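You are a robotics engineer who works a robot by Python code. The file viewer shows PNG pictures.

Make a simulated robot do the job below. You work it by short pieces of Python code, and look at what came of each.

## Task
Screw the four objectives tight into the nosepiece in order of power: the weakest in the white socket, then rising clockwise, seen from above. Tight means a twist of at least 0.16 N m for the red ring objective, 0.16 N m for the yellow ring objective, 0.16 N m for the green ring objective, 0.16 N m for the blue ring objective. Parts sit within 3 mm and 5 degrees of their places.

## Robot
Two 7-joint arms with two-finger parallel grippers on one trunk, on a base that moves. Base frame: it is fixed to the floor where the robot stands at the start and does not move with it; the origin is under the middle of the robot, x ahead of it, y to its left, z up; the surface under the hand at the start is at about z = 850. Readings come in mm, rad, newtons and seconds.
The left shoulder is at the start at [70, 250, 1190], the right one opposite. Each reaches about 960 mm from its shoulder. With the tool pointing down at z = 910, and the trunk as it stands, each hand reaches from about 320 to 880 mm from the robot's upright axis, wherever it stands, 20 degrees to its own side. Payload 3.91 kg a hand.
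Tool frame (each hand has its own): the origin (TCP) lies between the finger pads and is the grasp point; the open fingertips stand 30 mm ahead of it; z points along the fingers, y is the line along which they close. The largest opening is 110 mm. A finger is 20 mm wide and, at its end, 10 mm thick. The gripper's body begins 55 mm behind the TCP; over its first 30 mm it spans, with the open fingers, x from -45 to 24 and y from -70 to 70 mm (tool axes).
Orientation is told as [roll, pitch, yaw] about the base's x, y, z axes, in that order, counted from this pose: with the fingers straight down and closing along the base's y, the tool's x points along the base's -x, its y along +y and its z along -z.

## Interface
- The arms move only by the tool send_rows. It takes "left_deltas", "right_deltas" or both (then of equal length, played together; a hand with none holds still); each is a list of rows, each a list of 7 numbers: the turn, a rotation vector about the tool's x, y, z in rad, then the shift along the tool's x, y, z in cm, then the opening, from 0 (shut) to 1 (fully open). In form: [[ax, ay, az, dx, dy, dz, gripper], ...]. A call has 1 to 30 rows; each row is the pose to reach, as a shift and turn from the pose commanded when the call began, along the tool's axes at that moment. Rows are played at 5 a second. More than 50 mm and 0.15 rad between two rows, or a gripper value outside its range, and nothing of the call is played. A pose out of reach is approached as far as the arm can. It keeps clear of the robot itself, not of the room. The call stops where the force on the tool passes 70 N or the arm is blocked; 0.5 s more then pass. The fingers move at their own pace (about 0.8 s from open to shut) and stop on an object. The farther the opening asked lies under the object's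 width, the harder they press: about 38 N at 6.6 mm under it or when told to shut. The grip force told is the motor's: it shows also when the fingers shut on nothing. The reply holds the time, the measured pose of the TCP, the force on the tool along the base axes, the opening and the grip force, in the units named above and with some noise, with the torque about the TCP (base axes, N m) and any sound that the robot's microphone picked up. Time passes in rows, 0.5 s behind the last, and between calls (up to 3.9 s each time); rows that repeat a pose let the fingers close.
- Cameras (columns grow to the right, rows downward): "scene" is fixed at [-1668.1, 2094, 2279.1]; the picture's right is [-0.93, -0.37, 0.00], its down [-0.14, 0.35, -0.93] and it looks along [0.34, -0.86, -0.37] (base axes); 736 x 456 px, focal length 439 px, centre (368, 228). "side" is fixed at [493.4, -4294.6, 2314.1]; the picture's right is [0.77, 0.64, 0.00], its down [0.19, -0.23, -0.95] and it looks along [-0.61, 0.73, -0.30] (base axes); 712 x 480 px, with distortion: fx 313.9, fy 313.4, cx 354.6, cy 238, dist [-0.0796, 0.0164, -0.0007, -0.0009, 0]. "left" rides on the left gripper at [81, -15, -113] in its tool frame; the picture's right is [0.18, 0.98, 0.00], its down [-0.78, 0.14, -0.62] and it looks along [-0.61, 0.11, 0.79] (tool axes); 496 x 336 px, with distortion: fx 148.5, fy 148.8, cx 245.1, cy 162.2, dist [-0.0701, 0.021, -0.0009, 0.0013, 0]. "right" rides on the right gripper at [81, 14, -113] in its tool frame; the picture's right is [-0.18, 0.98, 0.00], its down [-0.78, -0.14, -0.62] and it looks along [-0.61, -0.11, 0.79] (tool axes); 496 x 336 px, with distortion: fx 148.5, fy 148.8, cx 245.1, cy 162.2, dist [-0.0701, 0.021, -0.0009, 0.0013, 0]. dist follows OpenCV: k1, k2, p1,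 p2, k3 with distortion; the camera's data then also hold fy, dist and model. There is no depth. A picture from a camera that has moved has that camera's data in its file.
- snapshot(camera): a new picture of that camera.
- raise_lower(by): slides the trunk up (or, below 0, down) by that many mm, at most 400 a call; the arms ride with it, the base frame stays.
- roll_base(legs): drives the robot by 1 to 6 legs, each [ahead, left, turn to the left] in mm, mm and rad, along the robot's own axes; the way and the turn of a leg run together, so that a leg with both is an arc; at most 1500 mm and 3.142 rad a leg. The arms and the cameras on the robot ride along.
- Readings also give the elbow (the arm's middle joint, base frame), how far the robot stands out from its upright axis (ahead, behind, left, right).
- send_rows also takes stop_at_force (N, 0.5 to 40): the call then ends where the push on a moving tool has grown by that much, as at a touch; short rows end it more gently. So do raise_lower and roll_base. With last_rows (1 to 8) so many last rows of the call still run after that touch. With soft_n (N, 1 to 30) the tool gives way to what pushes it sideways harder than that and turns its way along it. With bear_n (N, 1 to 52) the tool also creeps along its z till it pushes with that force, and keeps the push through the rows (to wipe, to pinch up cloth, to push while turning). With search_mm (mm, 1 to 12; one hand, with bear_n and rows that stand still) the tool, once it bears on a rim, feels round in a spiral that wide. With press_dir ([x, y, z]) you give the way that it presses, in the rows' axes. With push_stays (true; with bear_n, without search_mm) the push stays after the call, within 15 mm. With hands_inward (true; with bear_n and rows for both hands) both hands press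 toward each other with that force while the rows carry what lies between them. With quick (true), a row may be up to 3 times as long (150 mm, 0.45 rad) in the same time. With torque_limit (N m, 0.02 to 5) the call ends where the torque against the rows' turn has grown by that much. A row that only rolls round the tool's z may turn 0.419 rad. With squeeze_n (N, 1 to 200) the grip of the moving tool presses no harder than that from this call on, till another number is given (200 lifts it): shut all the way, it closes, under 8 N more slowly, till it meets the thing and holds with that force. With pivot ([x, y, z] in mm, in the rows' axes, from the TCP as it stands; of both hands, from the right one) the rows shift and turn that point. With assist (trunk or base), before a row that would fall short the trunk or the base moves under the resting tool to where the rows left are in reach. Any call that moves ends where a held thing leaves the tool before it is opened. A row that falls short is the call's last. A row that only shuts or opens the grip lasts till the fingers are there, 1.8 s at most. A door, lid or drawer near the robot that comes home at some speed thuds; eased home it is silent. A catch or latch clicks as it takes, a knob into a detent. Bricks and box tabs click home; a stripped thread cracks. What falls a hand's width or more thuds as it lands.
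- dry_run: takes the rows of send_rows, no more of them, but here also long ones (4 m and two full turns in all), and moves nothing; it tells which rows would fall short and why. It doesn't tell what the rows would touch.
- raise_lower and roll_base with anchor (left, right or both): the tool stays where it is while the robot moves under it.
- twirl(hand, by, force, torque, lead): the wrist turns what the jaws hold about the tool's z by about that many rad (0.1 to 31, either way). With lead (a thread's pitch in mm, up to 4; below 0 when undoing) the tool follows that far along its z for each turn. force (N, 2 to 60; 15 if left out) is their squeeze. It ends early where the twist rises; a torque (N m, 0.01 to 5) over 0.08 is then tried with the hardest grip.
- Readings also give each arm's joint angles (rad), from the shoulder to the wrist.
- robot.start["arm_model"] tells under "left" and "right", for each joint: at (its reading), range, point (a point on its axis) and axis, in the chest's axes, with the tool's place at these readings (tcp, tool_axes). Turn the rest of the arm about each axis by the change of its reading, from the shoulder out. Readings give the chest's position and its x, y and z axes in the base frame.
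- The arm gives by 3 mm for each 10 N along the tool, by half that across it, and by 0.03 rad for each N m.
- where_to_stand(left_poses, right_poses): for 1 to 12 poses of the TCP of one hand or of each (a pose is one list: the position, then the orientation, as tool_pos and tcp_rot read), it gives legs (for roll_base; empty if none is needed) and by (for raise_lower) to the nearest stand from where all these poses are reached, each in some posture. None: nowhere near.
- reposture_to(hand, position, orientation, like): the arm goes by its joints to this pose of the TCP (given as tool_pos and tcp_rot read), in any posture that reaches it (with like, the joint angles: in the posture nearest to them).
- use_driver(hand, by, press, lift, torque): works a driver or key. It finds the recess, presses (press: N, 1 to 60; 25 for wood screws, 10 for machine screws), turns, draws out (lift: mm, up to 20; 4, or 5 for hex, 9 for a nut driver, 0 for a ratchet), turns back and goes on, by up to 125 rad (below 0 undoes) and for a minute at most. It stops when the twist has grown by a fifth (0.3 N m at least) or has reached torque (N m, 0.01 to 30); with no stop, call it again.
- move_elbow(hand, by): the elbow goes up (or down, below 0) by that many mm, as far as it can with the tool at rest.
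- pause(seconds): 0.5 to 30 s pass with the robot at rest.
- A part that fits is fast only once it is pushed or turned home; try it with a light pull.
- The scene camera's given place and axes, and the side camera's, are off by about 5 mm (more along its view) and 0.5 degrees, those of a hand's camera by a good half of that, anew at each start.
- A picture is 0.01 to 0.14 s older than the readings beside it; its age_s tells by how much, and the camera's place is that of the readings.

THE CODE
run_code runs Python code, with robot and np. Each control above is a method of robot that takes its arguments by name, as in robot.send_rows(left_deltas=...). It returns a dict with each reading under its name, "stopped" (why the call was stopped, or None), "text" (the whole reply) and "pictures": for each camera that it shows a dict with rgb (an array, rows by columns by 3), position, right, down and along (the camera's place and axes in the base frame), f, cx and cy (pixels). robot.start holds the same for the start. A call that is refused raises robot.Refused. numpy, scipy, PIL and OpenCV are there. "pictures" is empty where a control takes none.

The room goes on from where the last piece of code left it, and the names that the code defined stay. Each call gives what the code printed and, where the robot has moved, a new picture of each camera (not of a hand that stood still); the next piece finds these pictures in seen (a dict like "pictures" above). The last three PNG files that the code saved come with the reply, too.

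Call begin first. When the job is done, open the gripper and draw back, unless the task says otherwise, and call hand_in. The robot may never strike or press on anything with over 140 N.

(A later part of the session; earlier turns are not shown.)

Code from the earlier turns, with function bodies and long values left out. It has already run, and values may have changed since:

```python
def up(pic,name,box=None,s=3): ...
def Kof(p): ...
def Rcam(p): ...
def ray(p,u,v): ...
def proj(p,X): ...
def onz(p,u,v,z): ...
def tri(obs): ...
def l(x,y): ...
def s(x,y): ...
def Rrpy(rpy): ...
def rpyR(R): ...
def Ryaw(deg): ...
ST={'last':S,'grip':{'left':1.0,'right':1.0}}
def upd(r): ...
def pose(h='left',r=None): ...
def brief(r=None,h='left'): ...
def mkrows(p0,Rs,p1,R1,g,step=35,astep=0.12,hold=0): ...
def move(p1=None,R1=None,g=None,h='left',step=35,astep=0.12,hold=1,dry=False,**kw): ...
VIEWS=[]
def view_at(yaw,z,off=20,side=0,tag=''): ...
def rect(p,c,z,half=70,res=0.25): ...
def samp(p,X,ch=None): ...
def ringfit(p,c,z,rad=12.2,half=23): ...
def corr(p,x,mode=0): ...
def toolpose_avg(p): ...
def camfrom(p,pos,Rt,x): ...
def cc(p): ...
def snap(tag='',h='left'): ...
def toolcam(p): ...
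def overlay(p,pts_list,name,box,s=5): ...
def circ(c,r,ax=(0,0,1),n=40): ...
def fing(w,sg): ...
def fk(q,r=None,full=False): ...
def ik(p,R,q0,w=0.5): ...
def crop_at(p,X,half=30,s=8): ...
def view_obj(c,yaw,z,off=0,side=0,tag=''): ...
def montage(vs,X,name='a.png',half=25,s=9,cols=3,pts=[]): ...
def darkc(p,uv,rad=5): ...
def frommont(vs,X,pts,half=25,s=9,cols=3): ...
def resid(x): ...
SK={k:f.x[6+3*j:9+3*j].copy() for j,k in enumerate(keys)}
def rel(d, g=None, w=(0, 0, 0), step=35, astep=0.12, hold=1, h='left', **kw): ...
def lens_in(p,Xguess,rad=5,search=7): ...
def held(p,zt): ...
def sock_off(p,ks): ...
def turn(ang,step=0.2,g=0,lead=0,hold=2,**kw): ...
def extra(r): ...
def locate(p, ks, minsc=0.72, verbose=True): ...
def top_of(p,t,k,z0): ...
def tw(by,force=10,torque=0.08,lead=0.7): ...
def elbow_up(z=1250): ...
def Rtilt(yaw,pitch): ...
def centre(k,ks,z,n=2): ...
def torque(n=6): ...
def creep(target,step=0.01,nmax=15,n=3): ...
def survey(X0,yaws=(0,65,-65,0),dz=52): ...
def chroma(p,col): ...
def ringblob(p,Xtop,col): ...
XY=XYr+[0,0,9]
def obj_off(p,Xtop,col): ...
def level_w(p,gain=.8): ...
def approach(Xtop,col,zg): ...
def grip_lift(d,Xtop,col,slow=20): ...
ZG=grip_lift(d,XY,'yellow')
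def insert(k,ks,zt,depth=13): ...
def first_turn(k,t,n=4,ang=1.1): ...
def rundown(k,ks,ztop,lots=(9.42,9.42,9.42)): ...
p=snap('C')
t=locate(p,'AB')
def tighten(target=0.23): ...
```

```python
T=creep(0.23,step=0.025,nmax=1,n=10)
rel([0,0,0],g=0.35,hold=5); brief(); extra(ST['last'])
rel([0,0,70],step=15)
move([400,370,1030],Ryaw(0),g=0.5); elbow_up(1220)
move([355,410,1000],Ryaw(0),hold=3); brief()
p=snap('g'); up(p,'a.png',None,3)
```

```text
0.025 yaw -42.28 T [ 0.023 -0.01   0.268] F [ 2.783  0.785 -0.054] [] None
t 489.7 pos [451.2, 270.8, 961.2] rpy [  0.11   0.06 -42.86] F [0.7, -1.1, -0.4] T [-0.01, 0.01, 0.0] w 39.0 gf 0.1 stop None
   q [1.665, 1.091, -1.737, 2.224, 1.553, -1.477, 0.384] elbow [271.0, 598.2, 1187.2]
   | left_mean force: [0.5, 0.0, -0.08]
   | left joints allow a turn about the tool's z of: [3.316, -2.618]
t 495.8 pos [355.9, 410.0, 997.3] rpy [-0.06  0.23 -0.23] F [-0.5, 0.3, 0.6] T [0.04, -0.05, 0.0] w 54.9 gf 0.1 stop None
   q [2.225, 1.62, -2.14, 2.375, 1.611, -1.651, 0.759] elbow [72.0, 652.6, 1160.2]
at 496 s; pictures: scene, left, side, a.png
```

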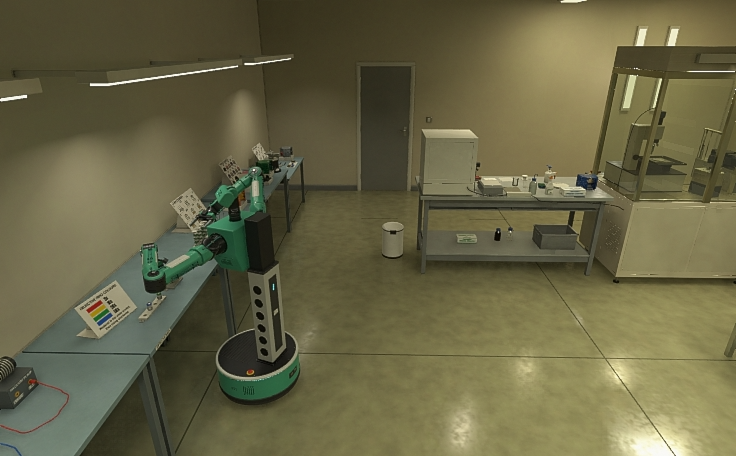

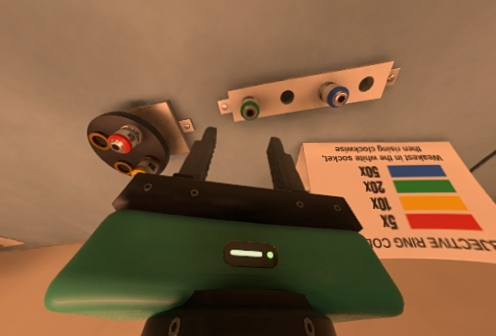

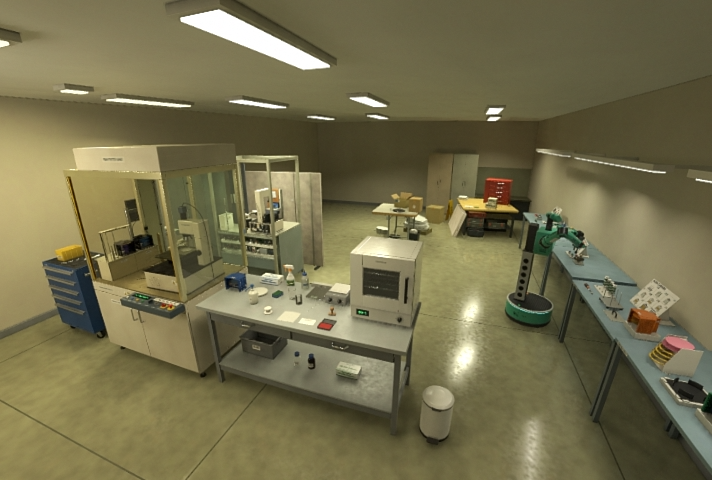

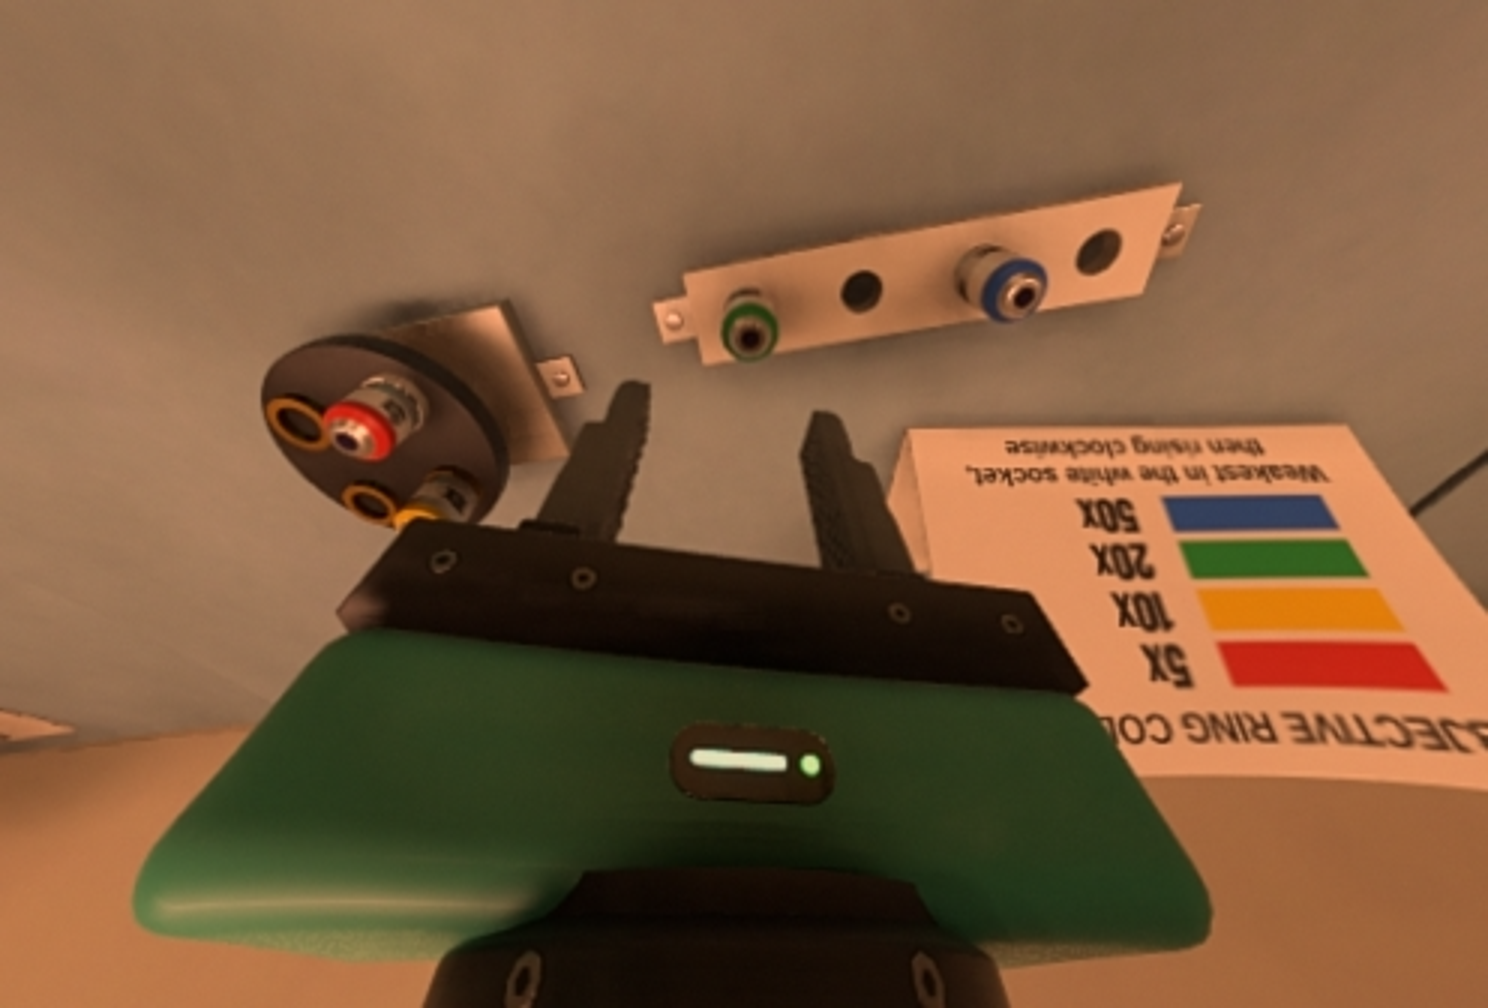

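```python
XG0=onz(p,750/3-.5,338/3-.5,905); print(XG0)
def survey(X0,col,yaws=(0,65,-65,0),dz=55):
    vs=[view_obj(X0,yaw,X0[2]+dz,0,0,'obj') for yaw in yaws]
    X=np.array(X0,float)
    for it in range(3):
        Xr,e=tri([(p,*ringblob(p,X,col)) for p in vs]); X=Xr+[0,0,9]
    print('ring',X,e)
    Xl,e=tri([(p,*lens_in(p,X,search=4)[1]) for p in vs]); print('lens',Xl,e)
    montage(vs,X-[0,0,10],half=25,s=9,cols=len(vs),pts=[circ(X,4),circ(X-[0,0,7],14)])
    return X,vs
XG,vs=survey(XG0,'green')
```

```text
[348.397 417.25  905.   ]
t 496.9 pos [348.2, 417.5, 960.2] rpy [ 0.06 -0.29  0.23] F [0.5, 0.0, 0.1] T [0.0, 0.03, -0.01] w 54.9 gf 0.1 stop None
   q [2.147, 1.669, -2.178, 2.386, 1.504, -1.583, 0.737] elbow [56.0, 650.0, 1146.5]
t 499.6 pos [349.0, 415.9, 962.2] rpy [ 0.11  0.11 64.63] F [-0.7, -0.4, -0.2] T [-0.01, -0.03, 0.04] w 54.9 gf 0.1 stop None
   q [2.054, 1.656, -2.087, 2.386, 1.518, -1.576, 1.869] elbow [61.2, 651.4, 1151.9]
t 504.1 pos [348.4, 418.1, 960.8] rpy [ -0.06  -0.11 -64.8 ] F [0.3, 0.1, 0.2] T [0.0, 0.01, 0.01] w 54.9 gf 0.1 stop None
   q [1.868, 1.656, -1.913, 2.382, 1.52, -1.555, -0.4] elbow [60.6, 649.4, 1158.2]
t 506.8 pos [347.9, 417.2, 960.0] rpy [ 0.23 -0.29  0.11] F [-0.2, 0.6, 0.7] T [0.02, -0.02, 0.01] w 54.9 gf 0.1 stop None
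   q [1.785, 1.653, -1.84, 2.389, 1.511, -1.545, 0.742] elbow [59.4, 650.5, 1159.7]
ring [348.814 418.13  905.332] [array([-0.1,  0. ]), array([0.2, 0. ]), array([0.5, 0.6]), array([ 0.2, -0.6])]
lens [348.81  417.494 904.091] [array([-0.2,  0.4]), array([-0.1,  0.1]), array([-0.2, -0.3]), array([ 0.1, -0.2])]
at 507 s; pictures: scene, left, side, a.png
```

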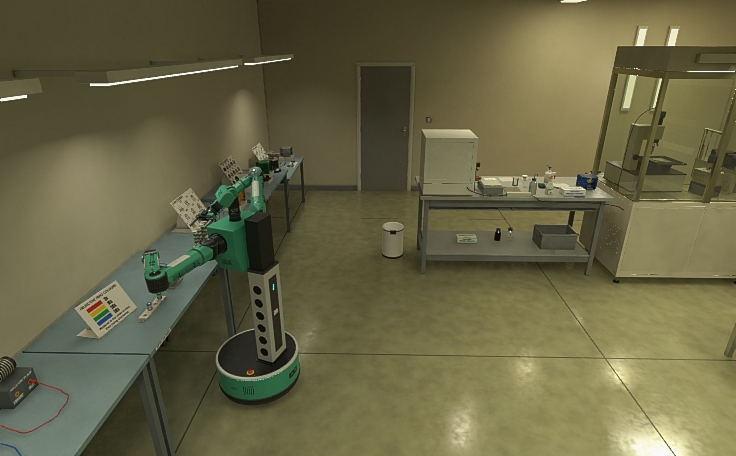

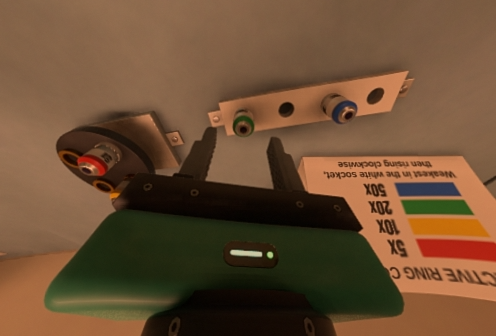

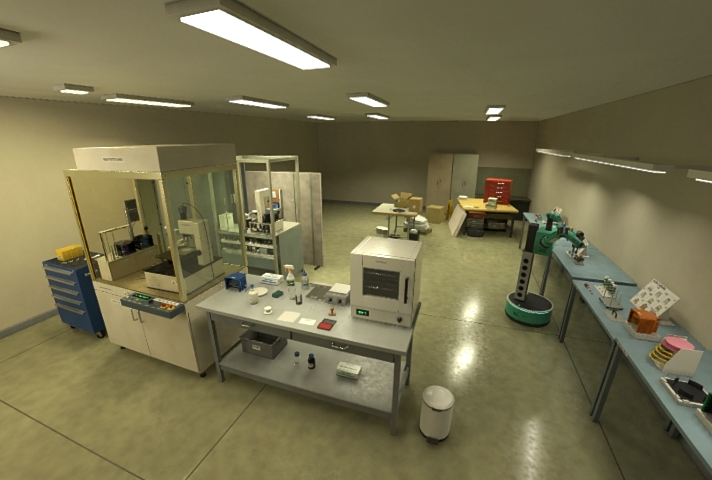

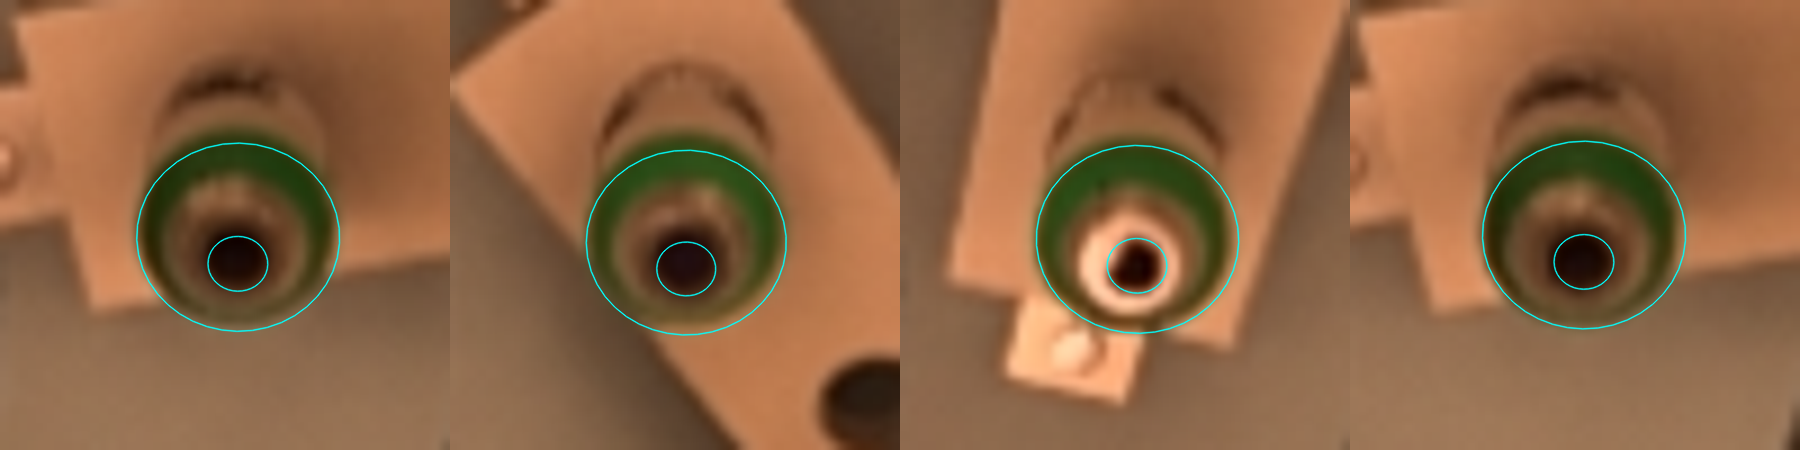

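```python
H0=onz(vs[0],286,109,864)
print('hole',tri([(p,*darkc(p,tuple(proj(p,H0)[0]),9)) for p in vs]))
XG=np.array([348.8,417.8,904.8])
d=approach(XG,'green',907.5)
p=cc(VIEWS[-1]); print(lens_in(p,XG,rad=6,search=4)[0]-p['ap'])
```

```text
hole (array([325.686, 473.925, 866.327]), [array([ 0.3, -0.1]), array([-1.5,  0.5]), array([-1.5,  0.2]), array([ 0.6, -0.7])])
off [  1.429   1.031 -63.556]
off [ -0.453   0.028 -45.246]
t 509.8 pos [349.8, 415.9, 907.7] rpy [-0.06  0.29  0.11] F [-0.3, -0.2, 0.8] T [0.01, -0.02, 0.0] w 54.9 gf 0.2 stop None
   q [1.677, 1.627, -1.913, 2.36, 1.398, -1.41, 0.75] elbow [67.5, 651.1, 1162.1]
off [ -0.841   0.736 -11.175] [350.185 416.351 906.975] [-0.073  0.305  0.105]
[-1.413  0.226 -2.175]
at 510 s; pictures: scene, left, side, a.png
```

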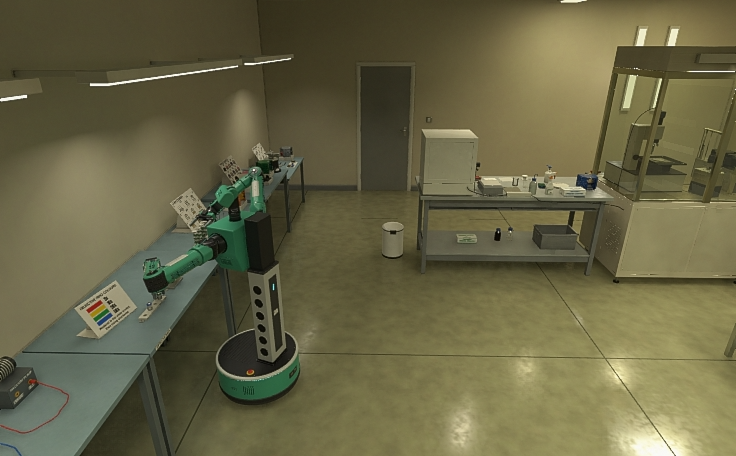

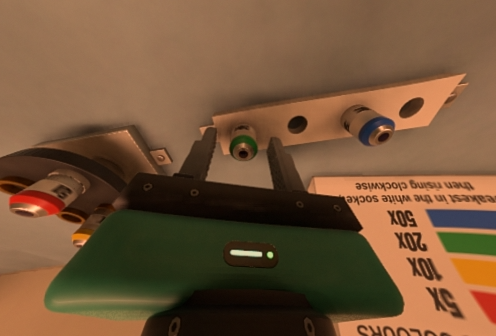

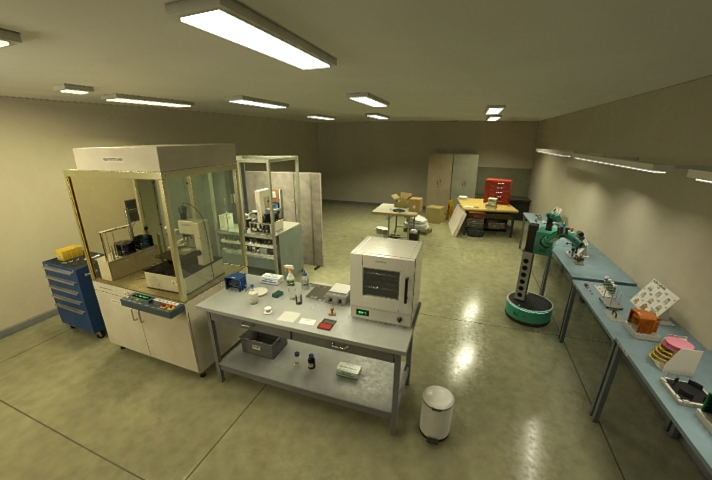

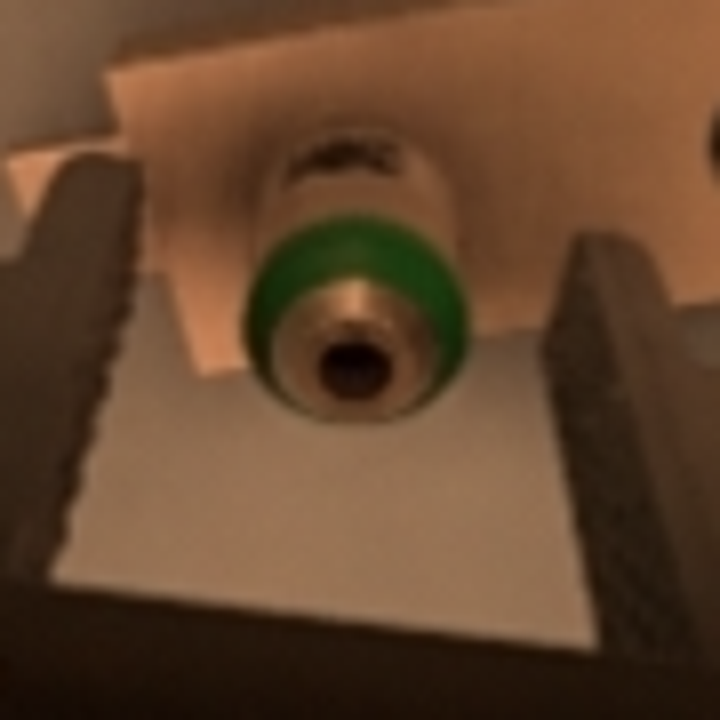

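```python
ZG=grip_lift(np.array([-0.9,0.5]),XG,'green')
pk=VIEWS[-1]; print(held(pk,ZG-XG[2]))
```

```text
t 513.5 pos [349.1, 419.0, 910.5] rpy [-0.06  0.17  0.11] F [0.4, 1.1, 0.6] T [0.01, -0.01, 0.01] w 27.0 gf 4.9 stop None
   q [1.676, 1.632, -1.911, 2.36, 1.398, -1.408, 0.745] elbow [65.7, 650.0, 1163.4]
t 514.6 pos [349.1, 419.1, 910.5] rpy [-0.17  0.17  0.11] F [-0.7, -0.3, 1.3] T [0.04, 0.0, -0.03] w 25.9 gf 27.2 stop None
   q [1.676, 1.632, -1.911, 2.358, 1.4, -1.408, 0.744] elbow [65.7, 650.0, 1163.4]
zg 909.5561028558493 off [  1.822   0.75  -13.756]
t 516.4 pos [348.6, 417.4, 928.3] rpy [-0.17  0.17  0.11] F [0.1, 0.8, -1.0] T [-0.02, -0.04, -0.01] w 25.9 gf 27.8 stop None
   q [1.698, 1.644, -1.866, 2.372, 1.445, -1.461, 0.738] elbow [59.4, 648.6, 1161.7]
t 517.7 pos [346.9, 419.4, 1016.9] rpy [-0.17  0.17  0.11] F [-0.7, -0.1, -1.2] T [0.0, 0.01, 0.0] w 25.9 gf 28.0 stop None
   q [1.805, 1.651, -1.658, 2.381, 1.667, -1.684, 0.738] elbow [59.0, 650.6, 1165.1]
off [  1.122   1.228 -13.756]
[-0.341  0.061  4.756]
at 518 s; pictures: scene, left, side, a.png
```

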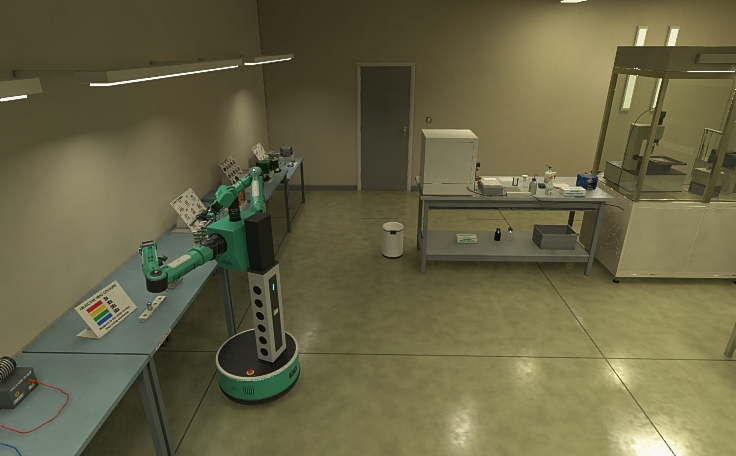

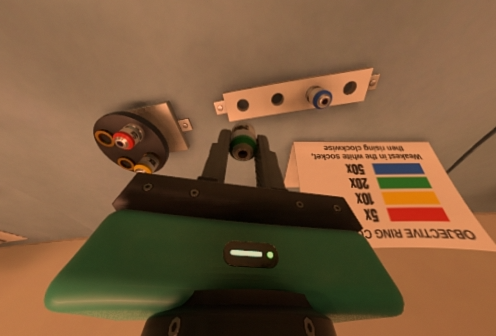

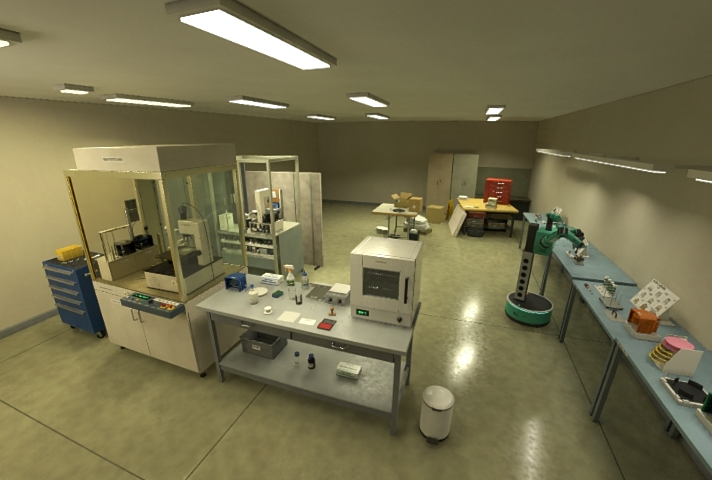

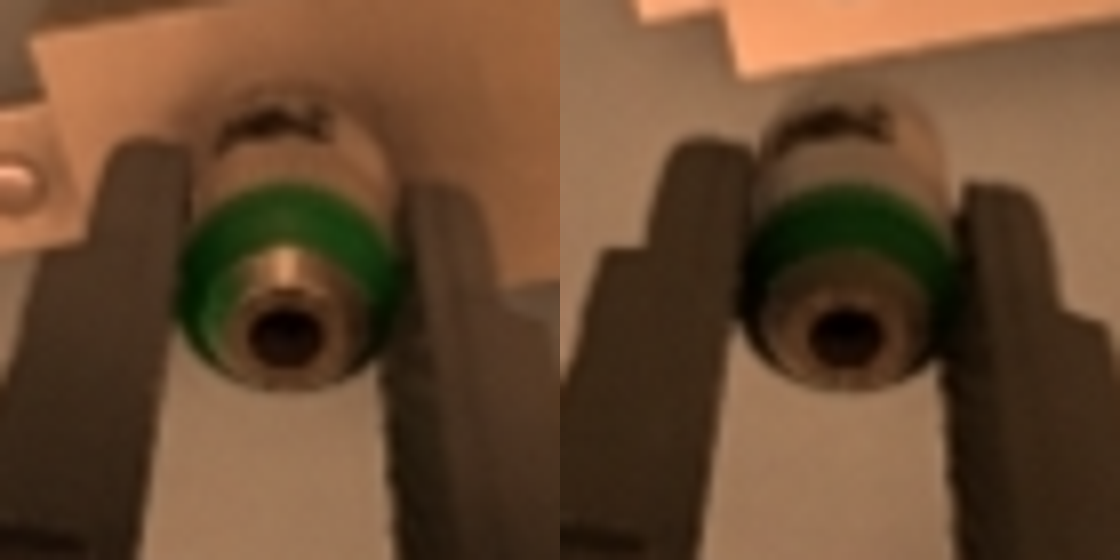

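```python
move([400,350,1060],Ryaw(0)); move([SK['B'][0],SK['B'][1],1050],Ryaw(20)); elbow_up()
move([SK['B'][0],SK['B'][1],1025],Ryaw(20),hold=2)
centre('B','A',1015,1); centre('B','A',981,3)
p=snap('B'); t=locate(p,'A'); print(SK['B'],np.degrees(rpyR(p['aR'])),held(p,ZG-XG[2]))
montage([p],SK['B'],half=70,s=7,cols=1,pts=[circ(SK['B']+p['ap']-t,14.8)])
```

```text
rings ['A'] tool [ 473.582  218.969 1023.485] corr [ 0.634 -1.121 -0.065]
t 522.8 pos [470.9, 219.9, 1015.0] rpy [ 0.17  0.17 20.11] F [-0.3, -0.3, -0.2] T [0.0, 0.03, -0.01] w 25.9 gf 27.5 stop None
   q [1.745, 0.935, -1.669, 2.155, 1.681, -1.55, 1.566] elbow [320.7, 558.6, 1212.6]
   rings ['A'] tool [ 471.551  219.944 1014.884] corr [-0.004  0.443  0.044]
   rings ['A'] tool [469.989 220.484 981.947] corr [0.479 0.226 0.085]
   rings ['A'] tool [471.483 220.227 981.822] corr [ 0.388 -0.777 -0.05 ]
t 527.0 pos [470.8, 220.4, 982.1] rpy [ 0.23 -0.11 20.05] F [0.5, 0.1, -2.4] T [-0.01, 0.03, -0.02] w 25.9 gf 27.2 stop None
   q [1.684, 0.934, -1.696, 2.166, 1.602, -1.506, 1.578] elbow [320.2, 562.2, 1196.3]
   rings ['A'] tool [470.637 219.549 980.91 ] corr [ 0.091 -0.44  -0.044]
[470.638 220.122 922.08 ] [ 0.148 -0.119 20.019] [-0.444  0.061  4.756]
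at 527 s; pictures: scene, left, side, a.png
```

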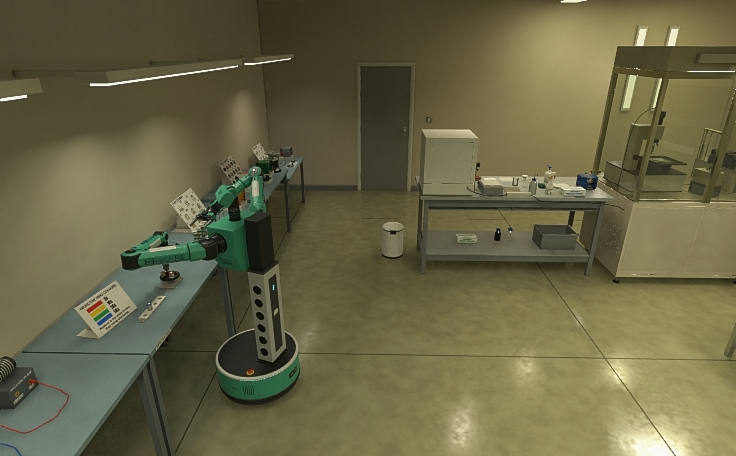

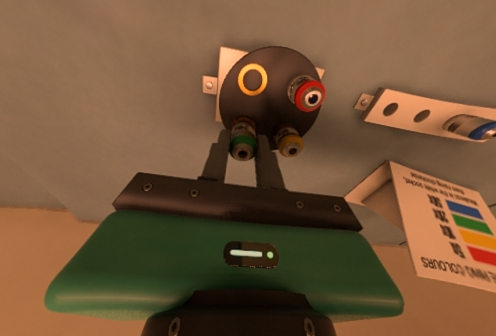

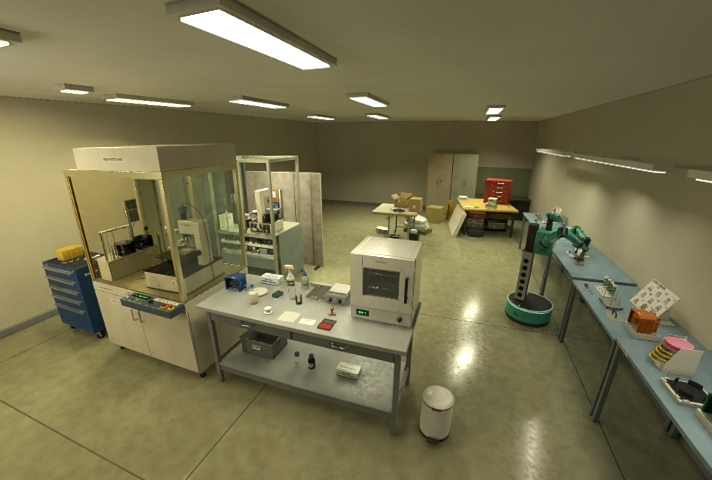

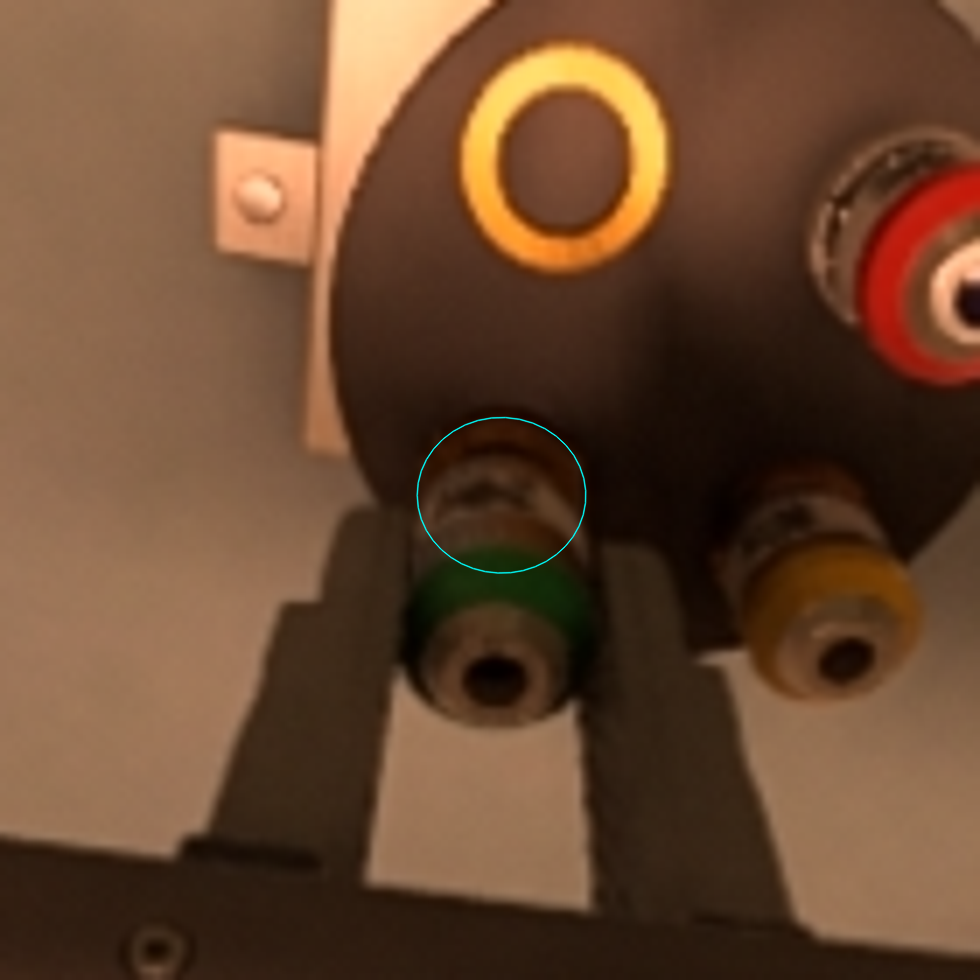

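```python
rel([-0.4,0.3,-2],hold=2)
insert('B','A',ZG-XG[2],depth=15)
r=rel([0,0,0],hold=8,bear_n=3); brief(); extra(r)
p=snap('B'); t=locate(p,'A'); print(held(p,ZG-XG[2]))
```

```text
STOPPED stopped in row 19 (left hand): the force on the tool changed by as much as was asked; the commanded pose now lies on the row's line, as far along as the tool got
t 532.0 pos [471.1, 220.4, 967.4] rpy [ 0.23 -0.23 20.17] F [3.4, 1.8, -0.2] T [-0.01, 0.0, 0.01] w 25.9 gf 27.8 stop stopped in row 19 (left hand): the force on the tool changed by as much as was asked; the commanded pose now lies on the row's line, as far along as the tool got
   q [1.691, 0.932, -1.73, 2.166, 1.587, -1.482, 1.58] elbow [322.8, 558.7, 1192.2]
   | left_mean force: [4.63, 2.28, -0.01]
   rings ['A'] tool [471.368 220.628 967.773] corr [-0.436 -0.06  -0.063]
[-0.484  0.055  4.756]
t 535.0 pos [471.1, 220.4, 967.4] rpy [ 0.06 -0.4  20.17] F [5.5, 2.6, 2.7] T [0.2, 0.15, 0.0] w 25.9 gf 27.7 stop None
   q [1.689, 0.935, -1.728, 2.169, 1.585, -1.48, 1.581] elbow [322.7, 559.3, 1194.1]
   | left_mean force: [5.26, 2.09, 1.81]
   | left joints allow a turn about the tool's z of: [4.538, -1.396]
   rings ['A'] tool [471.358 220.647 967.743] corr [-0.433 -0.014 -0.057]
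[-0.601  0.058  4.756]
at 535 s; pictures: scene, left, side, a.png
```

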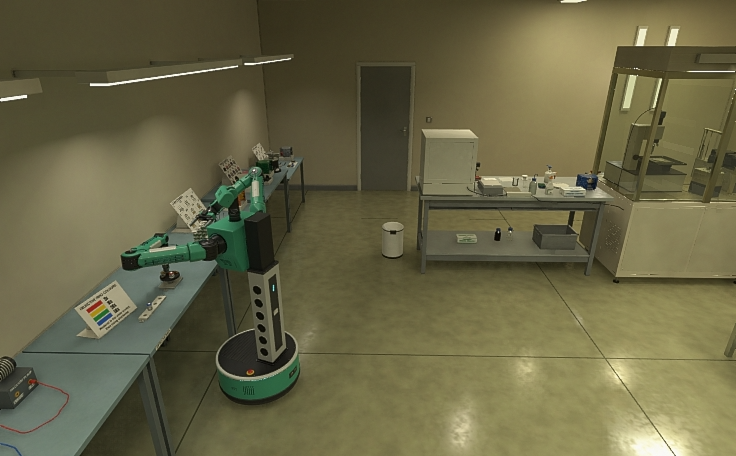

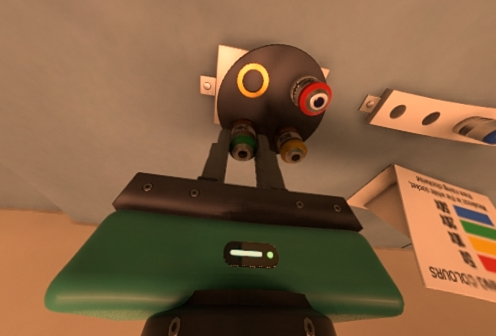

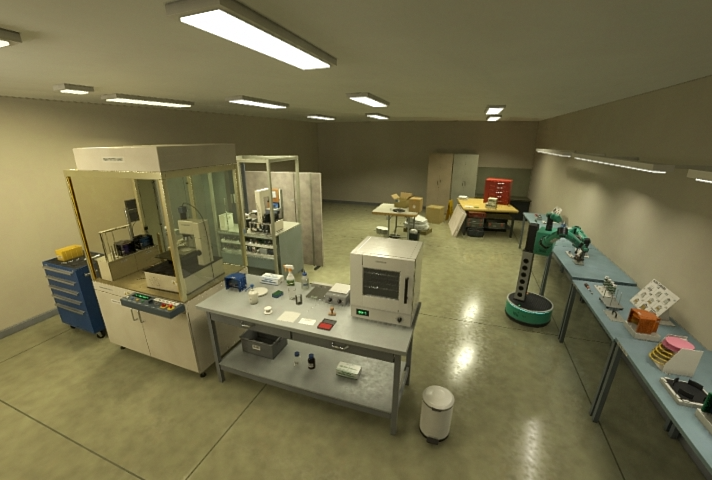

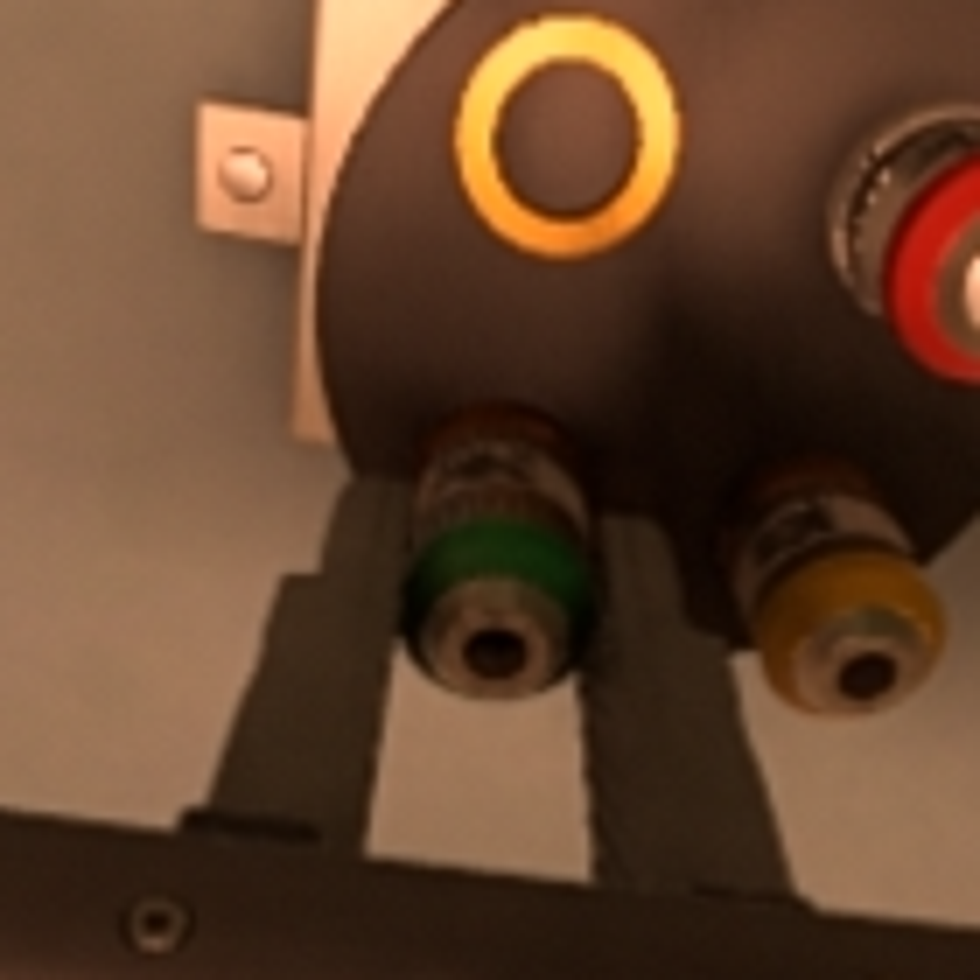

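```python
r=rel([0.8,0.35,0],hold=3); brief(); extra(r)
r=rel([0,0,4],step=.5,hold=3,stop_at_force=6); brief(); extra(r)
p=snap('B'); t=locate(p,'A'); print(held(p,ZG-XG[2]))
```

```text
t 535.8 pos [471.1, 220.5, 967.4] rpy [ 0.06 -0.4  20.17] F [3.4, 1.2, -0.7] T [0.17, 0.01, 0.03] w 25.9 gf 27.1 stop None
   q [1.689, 0.935, -1.728, 2.168, 1.585, -1.48, 1.58] elbow [322.7, 559.3, 1194.1]
   | left_mean force: [2.78, 1.41, -0.35]
   | left joints allow a turn about the tool's z of: [4.538, -1.396]
t 538.3 pos [469.6, 220.3, 972.8] rpy [-0.34 -0.29 20.11] F [-0.1, 0.2, -1.4] T [0.01, 0.02, -0.03] w 25.9 gf 27.6 stop None
   q [1.693, 0.937, -1.723, 2.169, 1.593, -1.48, 1.578] elbow [318.7, 562.6, 1195.4]
   | left_mean force: [0.08, 0.22, -1.36]
   | left joints allow a turn about the tool's z of: [4.538, -1.396]
   rings ['A'] tool [470.43  219.817 972.373] corr [ 0.518 -0.338  0.024]
[-0.539  0.028  4.756]
at 538 s; pictures: scene, left, side
```

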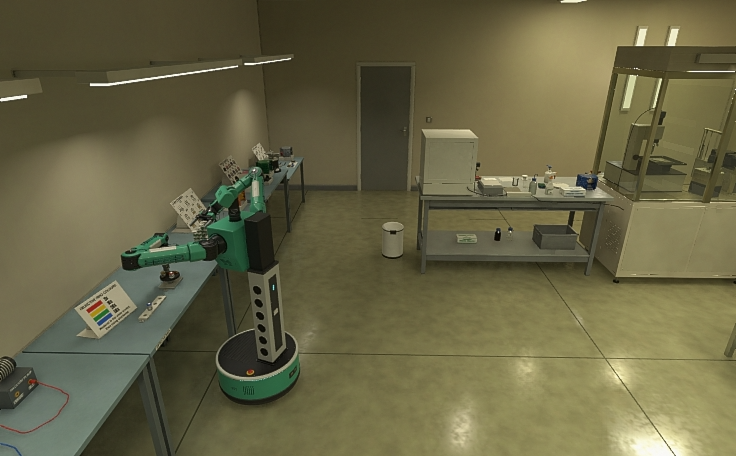

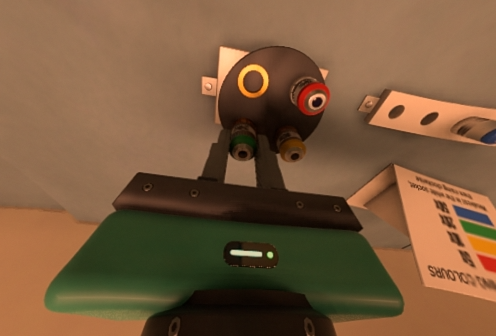

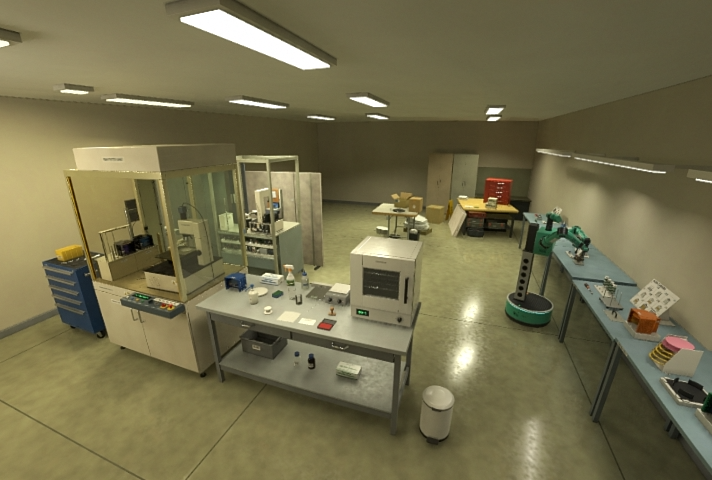

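```python
rel([0.9,0.8,-1],w=level_w(p),hold=3)
p=snap('B'); t=locate(p,'A')
insert('B','A',ZG-XG[2],depth=8)
r=rel([0,0,0],hold=8,bear_n=3); brief(); extra(r)
p=snap('B'); t=locate(p,'A'); print(held(p,ZG-XG[2]))
```

```text
rings ['A'] tool [471.294 220.444 970.519] corr [0.379 0.106 0.06 ]
STOPPED stopped in row 6 (left hand): the force on the tool changed by as much as was asked; the commanded pose now lies on the row's line, as far along as the tool got
t 540.9 pos [470.8, 219.8, 968.3] rpy [ 0.29 -0.23 20.11] F [-0.6, -0.4, 0.9] T [0.03, -0.02, 0.03] w 25.9 gf 28.1 stop stopped in row 6 (left hand): the force on the tool changed by as much as was asked; the commanded pose now lies on the row's line, as far along as the tool got
   q [1.688, 0.93, -1.726, 2.164, 1.588, -1.484, 1.578] elbow [323.2, 556.3, 1192.3]
   | left_mean force: [-0.15, 0.65, -0.33]
   rings ['A'] tool [471.733 220.035 967.676] corr [0.635 0.592 0.156]
[-0.559  0.056  4.756]
t 543.9 pos [470.9, 219.8, 968.3] rpy [ 0.29 -0.23 20.11] F [-0.4, 1.3, 2.4] T [0.02, 0.0, 0.04] w 25.9 gf 27.5 stop None
   q [1.688, 0.93, -1.726, 2.162, 1.587, -1.484, 1.578] elbow [324.5, 559.8, 1194.0]
   | left_mean force: [-0.26, 1.17, 1.87]
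   | left joints allow a turn about the tool's z of: [4.538, -1.396]
   rings ['A'] tool [471.714 220.07  967.649] corr [0.67  0.687 0.173]
[-0.597  0.043  4.756]
at 544 s; pictures: scene, left, side, a.png
```

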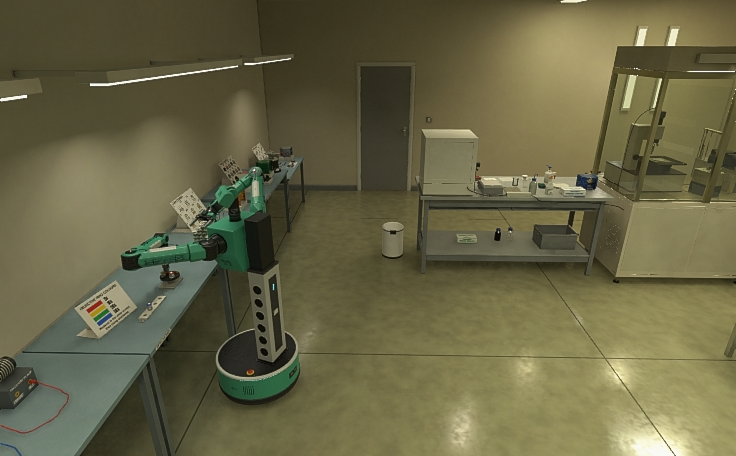

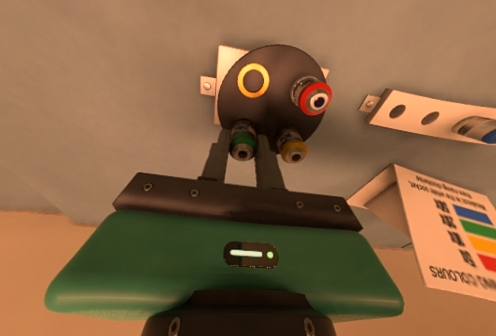

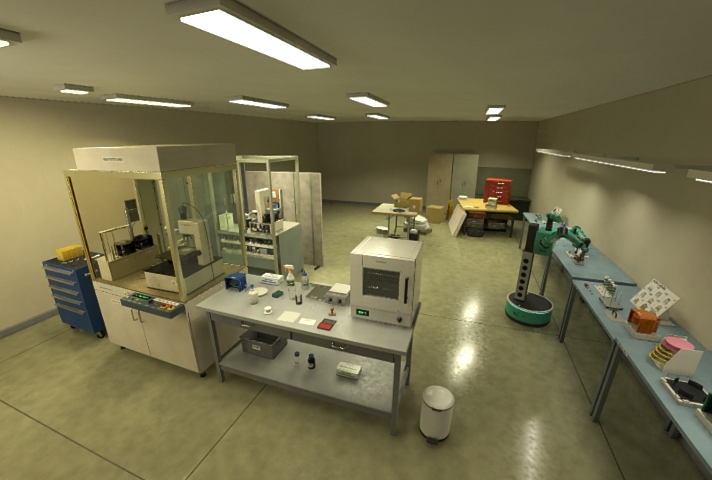

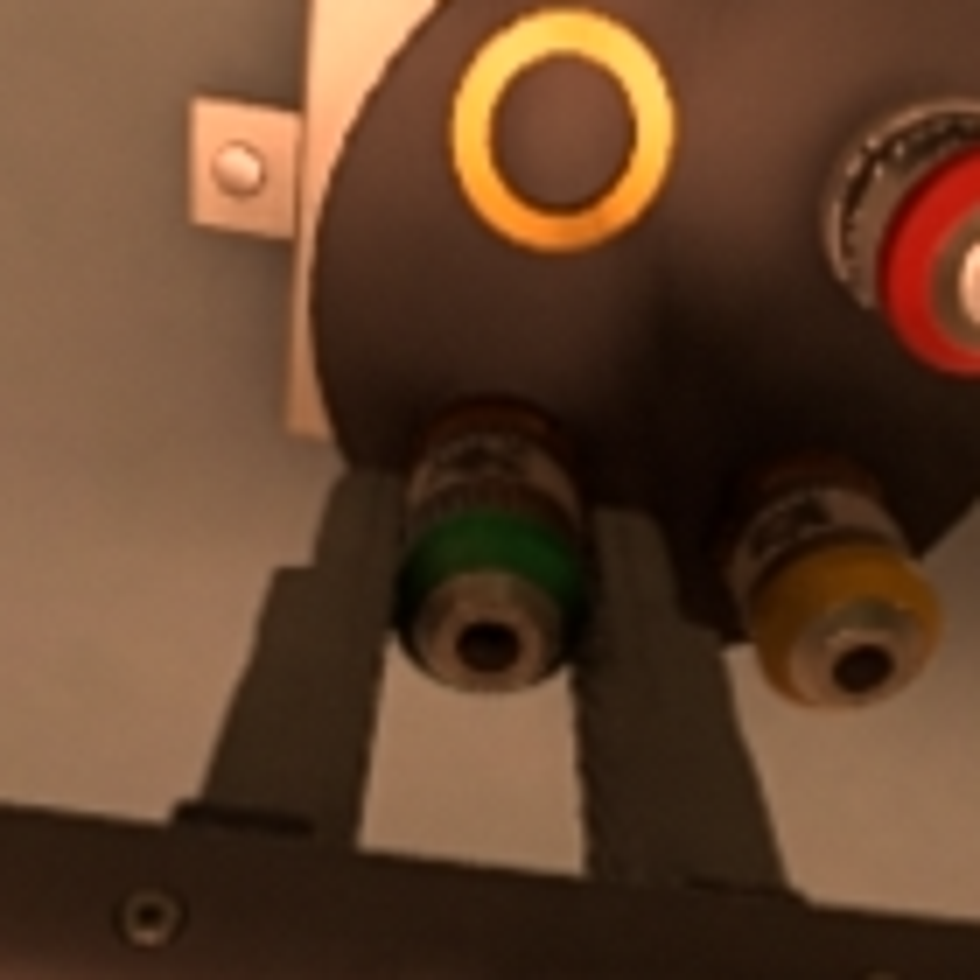

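```python
r=first_turn('B',t,n=4,ang=1.0)
p=snap('B'); t=locate(p,'A'); print(held(p,ZG-XG[2]))
def pulltest():
    z0=ST['last']['left_tool_pos'][2]
    for i in range(5):
        r=rel([0,0,1.0],hold=3); F=r['left_mean force']; print('  pull',i+1,'z',r['left_tool_pos'][2],'F',F)
        if F[2]<-5: break
    rel([0,0,-(i+1)+0.7],hold=3); print('  back',ST['last']['left_tool_pos'][2],ST['last']['left_mean force'])
pulltest()
```

```text
pivot [0.9926619899289273, 0.0, 0.0]
t 545.8 pos [470.6, 219.5, 968.1] rpy [  0.23  -0.11 -37.01] F [-2.0, 2.8, 1.6] T [-0.11, -0.04, -0.06] w 25.9 gf 27.8 stop None
   q [1.651, 0.934, -1.684, 2.164, 1.576, -1.504, 0.581] elbow [324.4, 560.3, 1185.4]
    [-0.85, 1.78, 0.68]
t 547.7 pos [469.2, 220.1, 967.3] rpy [  0.17   0.17 -94.71] F [-0.5, 4.5, 2.5] T [-0.06, -0.01, 0.04] w 25.9 gf 27.8 stop None
   q [1.62, 0.935, -1.648, 2.166, 1.567, -1.524, -0.422] elbow [322.0, 562.0, 1177.9]
    [-1.51, 3.48, 0.45]
t 549.6 pos [469.0, 220.4, 969.2] rpy [   0.06    0.11 -151.78] F [0.6, 0.9, 1.7] T [0.0, -0.04, -0.02] w 25.9 gf 27.1 stop None
   q [1.59, 0.941, -1.614, 2.169, 1.56, -1.539, -1.421] elbow [320.2, 560.3, 1170.9]
    [-0.31, 0.94, 0.17]
t 551.5 pos [469.4, 220.2, 969.5] rpy [  0.06   0.11 151.09] F [-0.3, 2.6, 2.0] T [0.03, 0.0, -0.03] w 25.9 gf 27.5 stop None
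   q [1.564, 0.944, -1.583, 2.168, 1.555, -1.555, -2.424] elbow [321.3, 563.6, 1164.7]
    [-0.04, 1.19, -0.03]
   rings [] tool [469.476 220.292 967.861] corr [0. 0. 0.]
[-0.751  0.103  4.756]
  pull 1 z 969.5 F [-1.34, 2.88, 0.55]
  pull 2 z 969.5 F [-1.63, 3.74, -2.34]
  pull 3 z 969.5 F [-1.53, 2.88, -4.55]
  pull 4 z 969.5 F [-1.07, 2.91, -6.85]
  back 969.5 [-1.45, 3.0, 0.18]
at 556 s; pictures: scene, left, side
```

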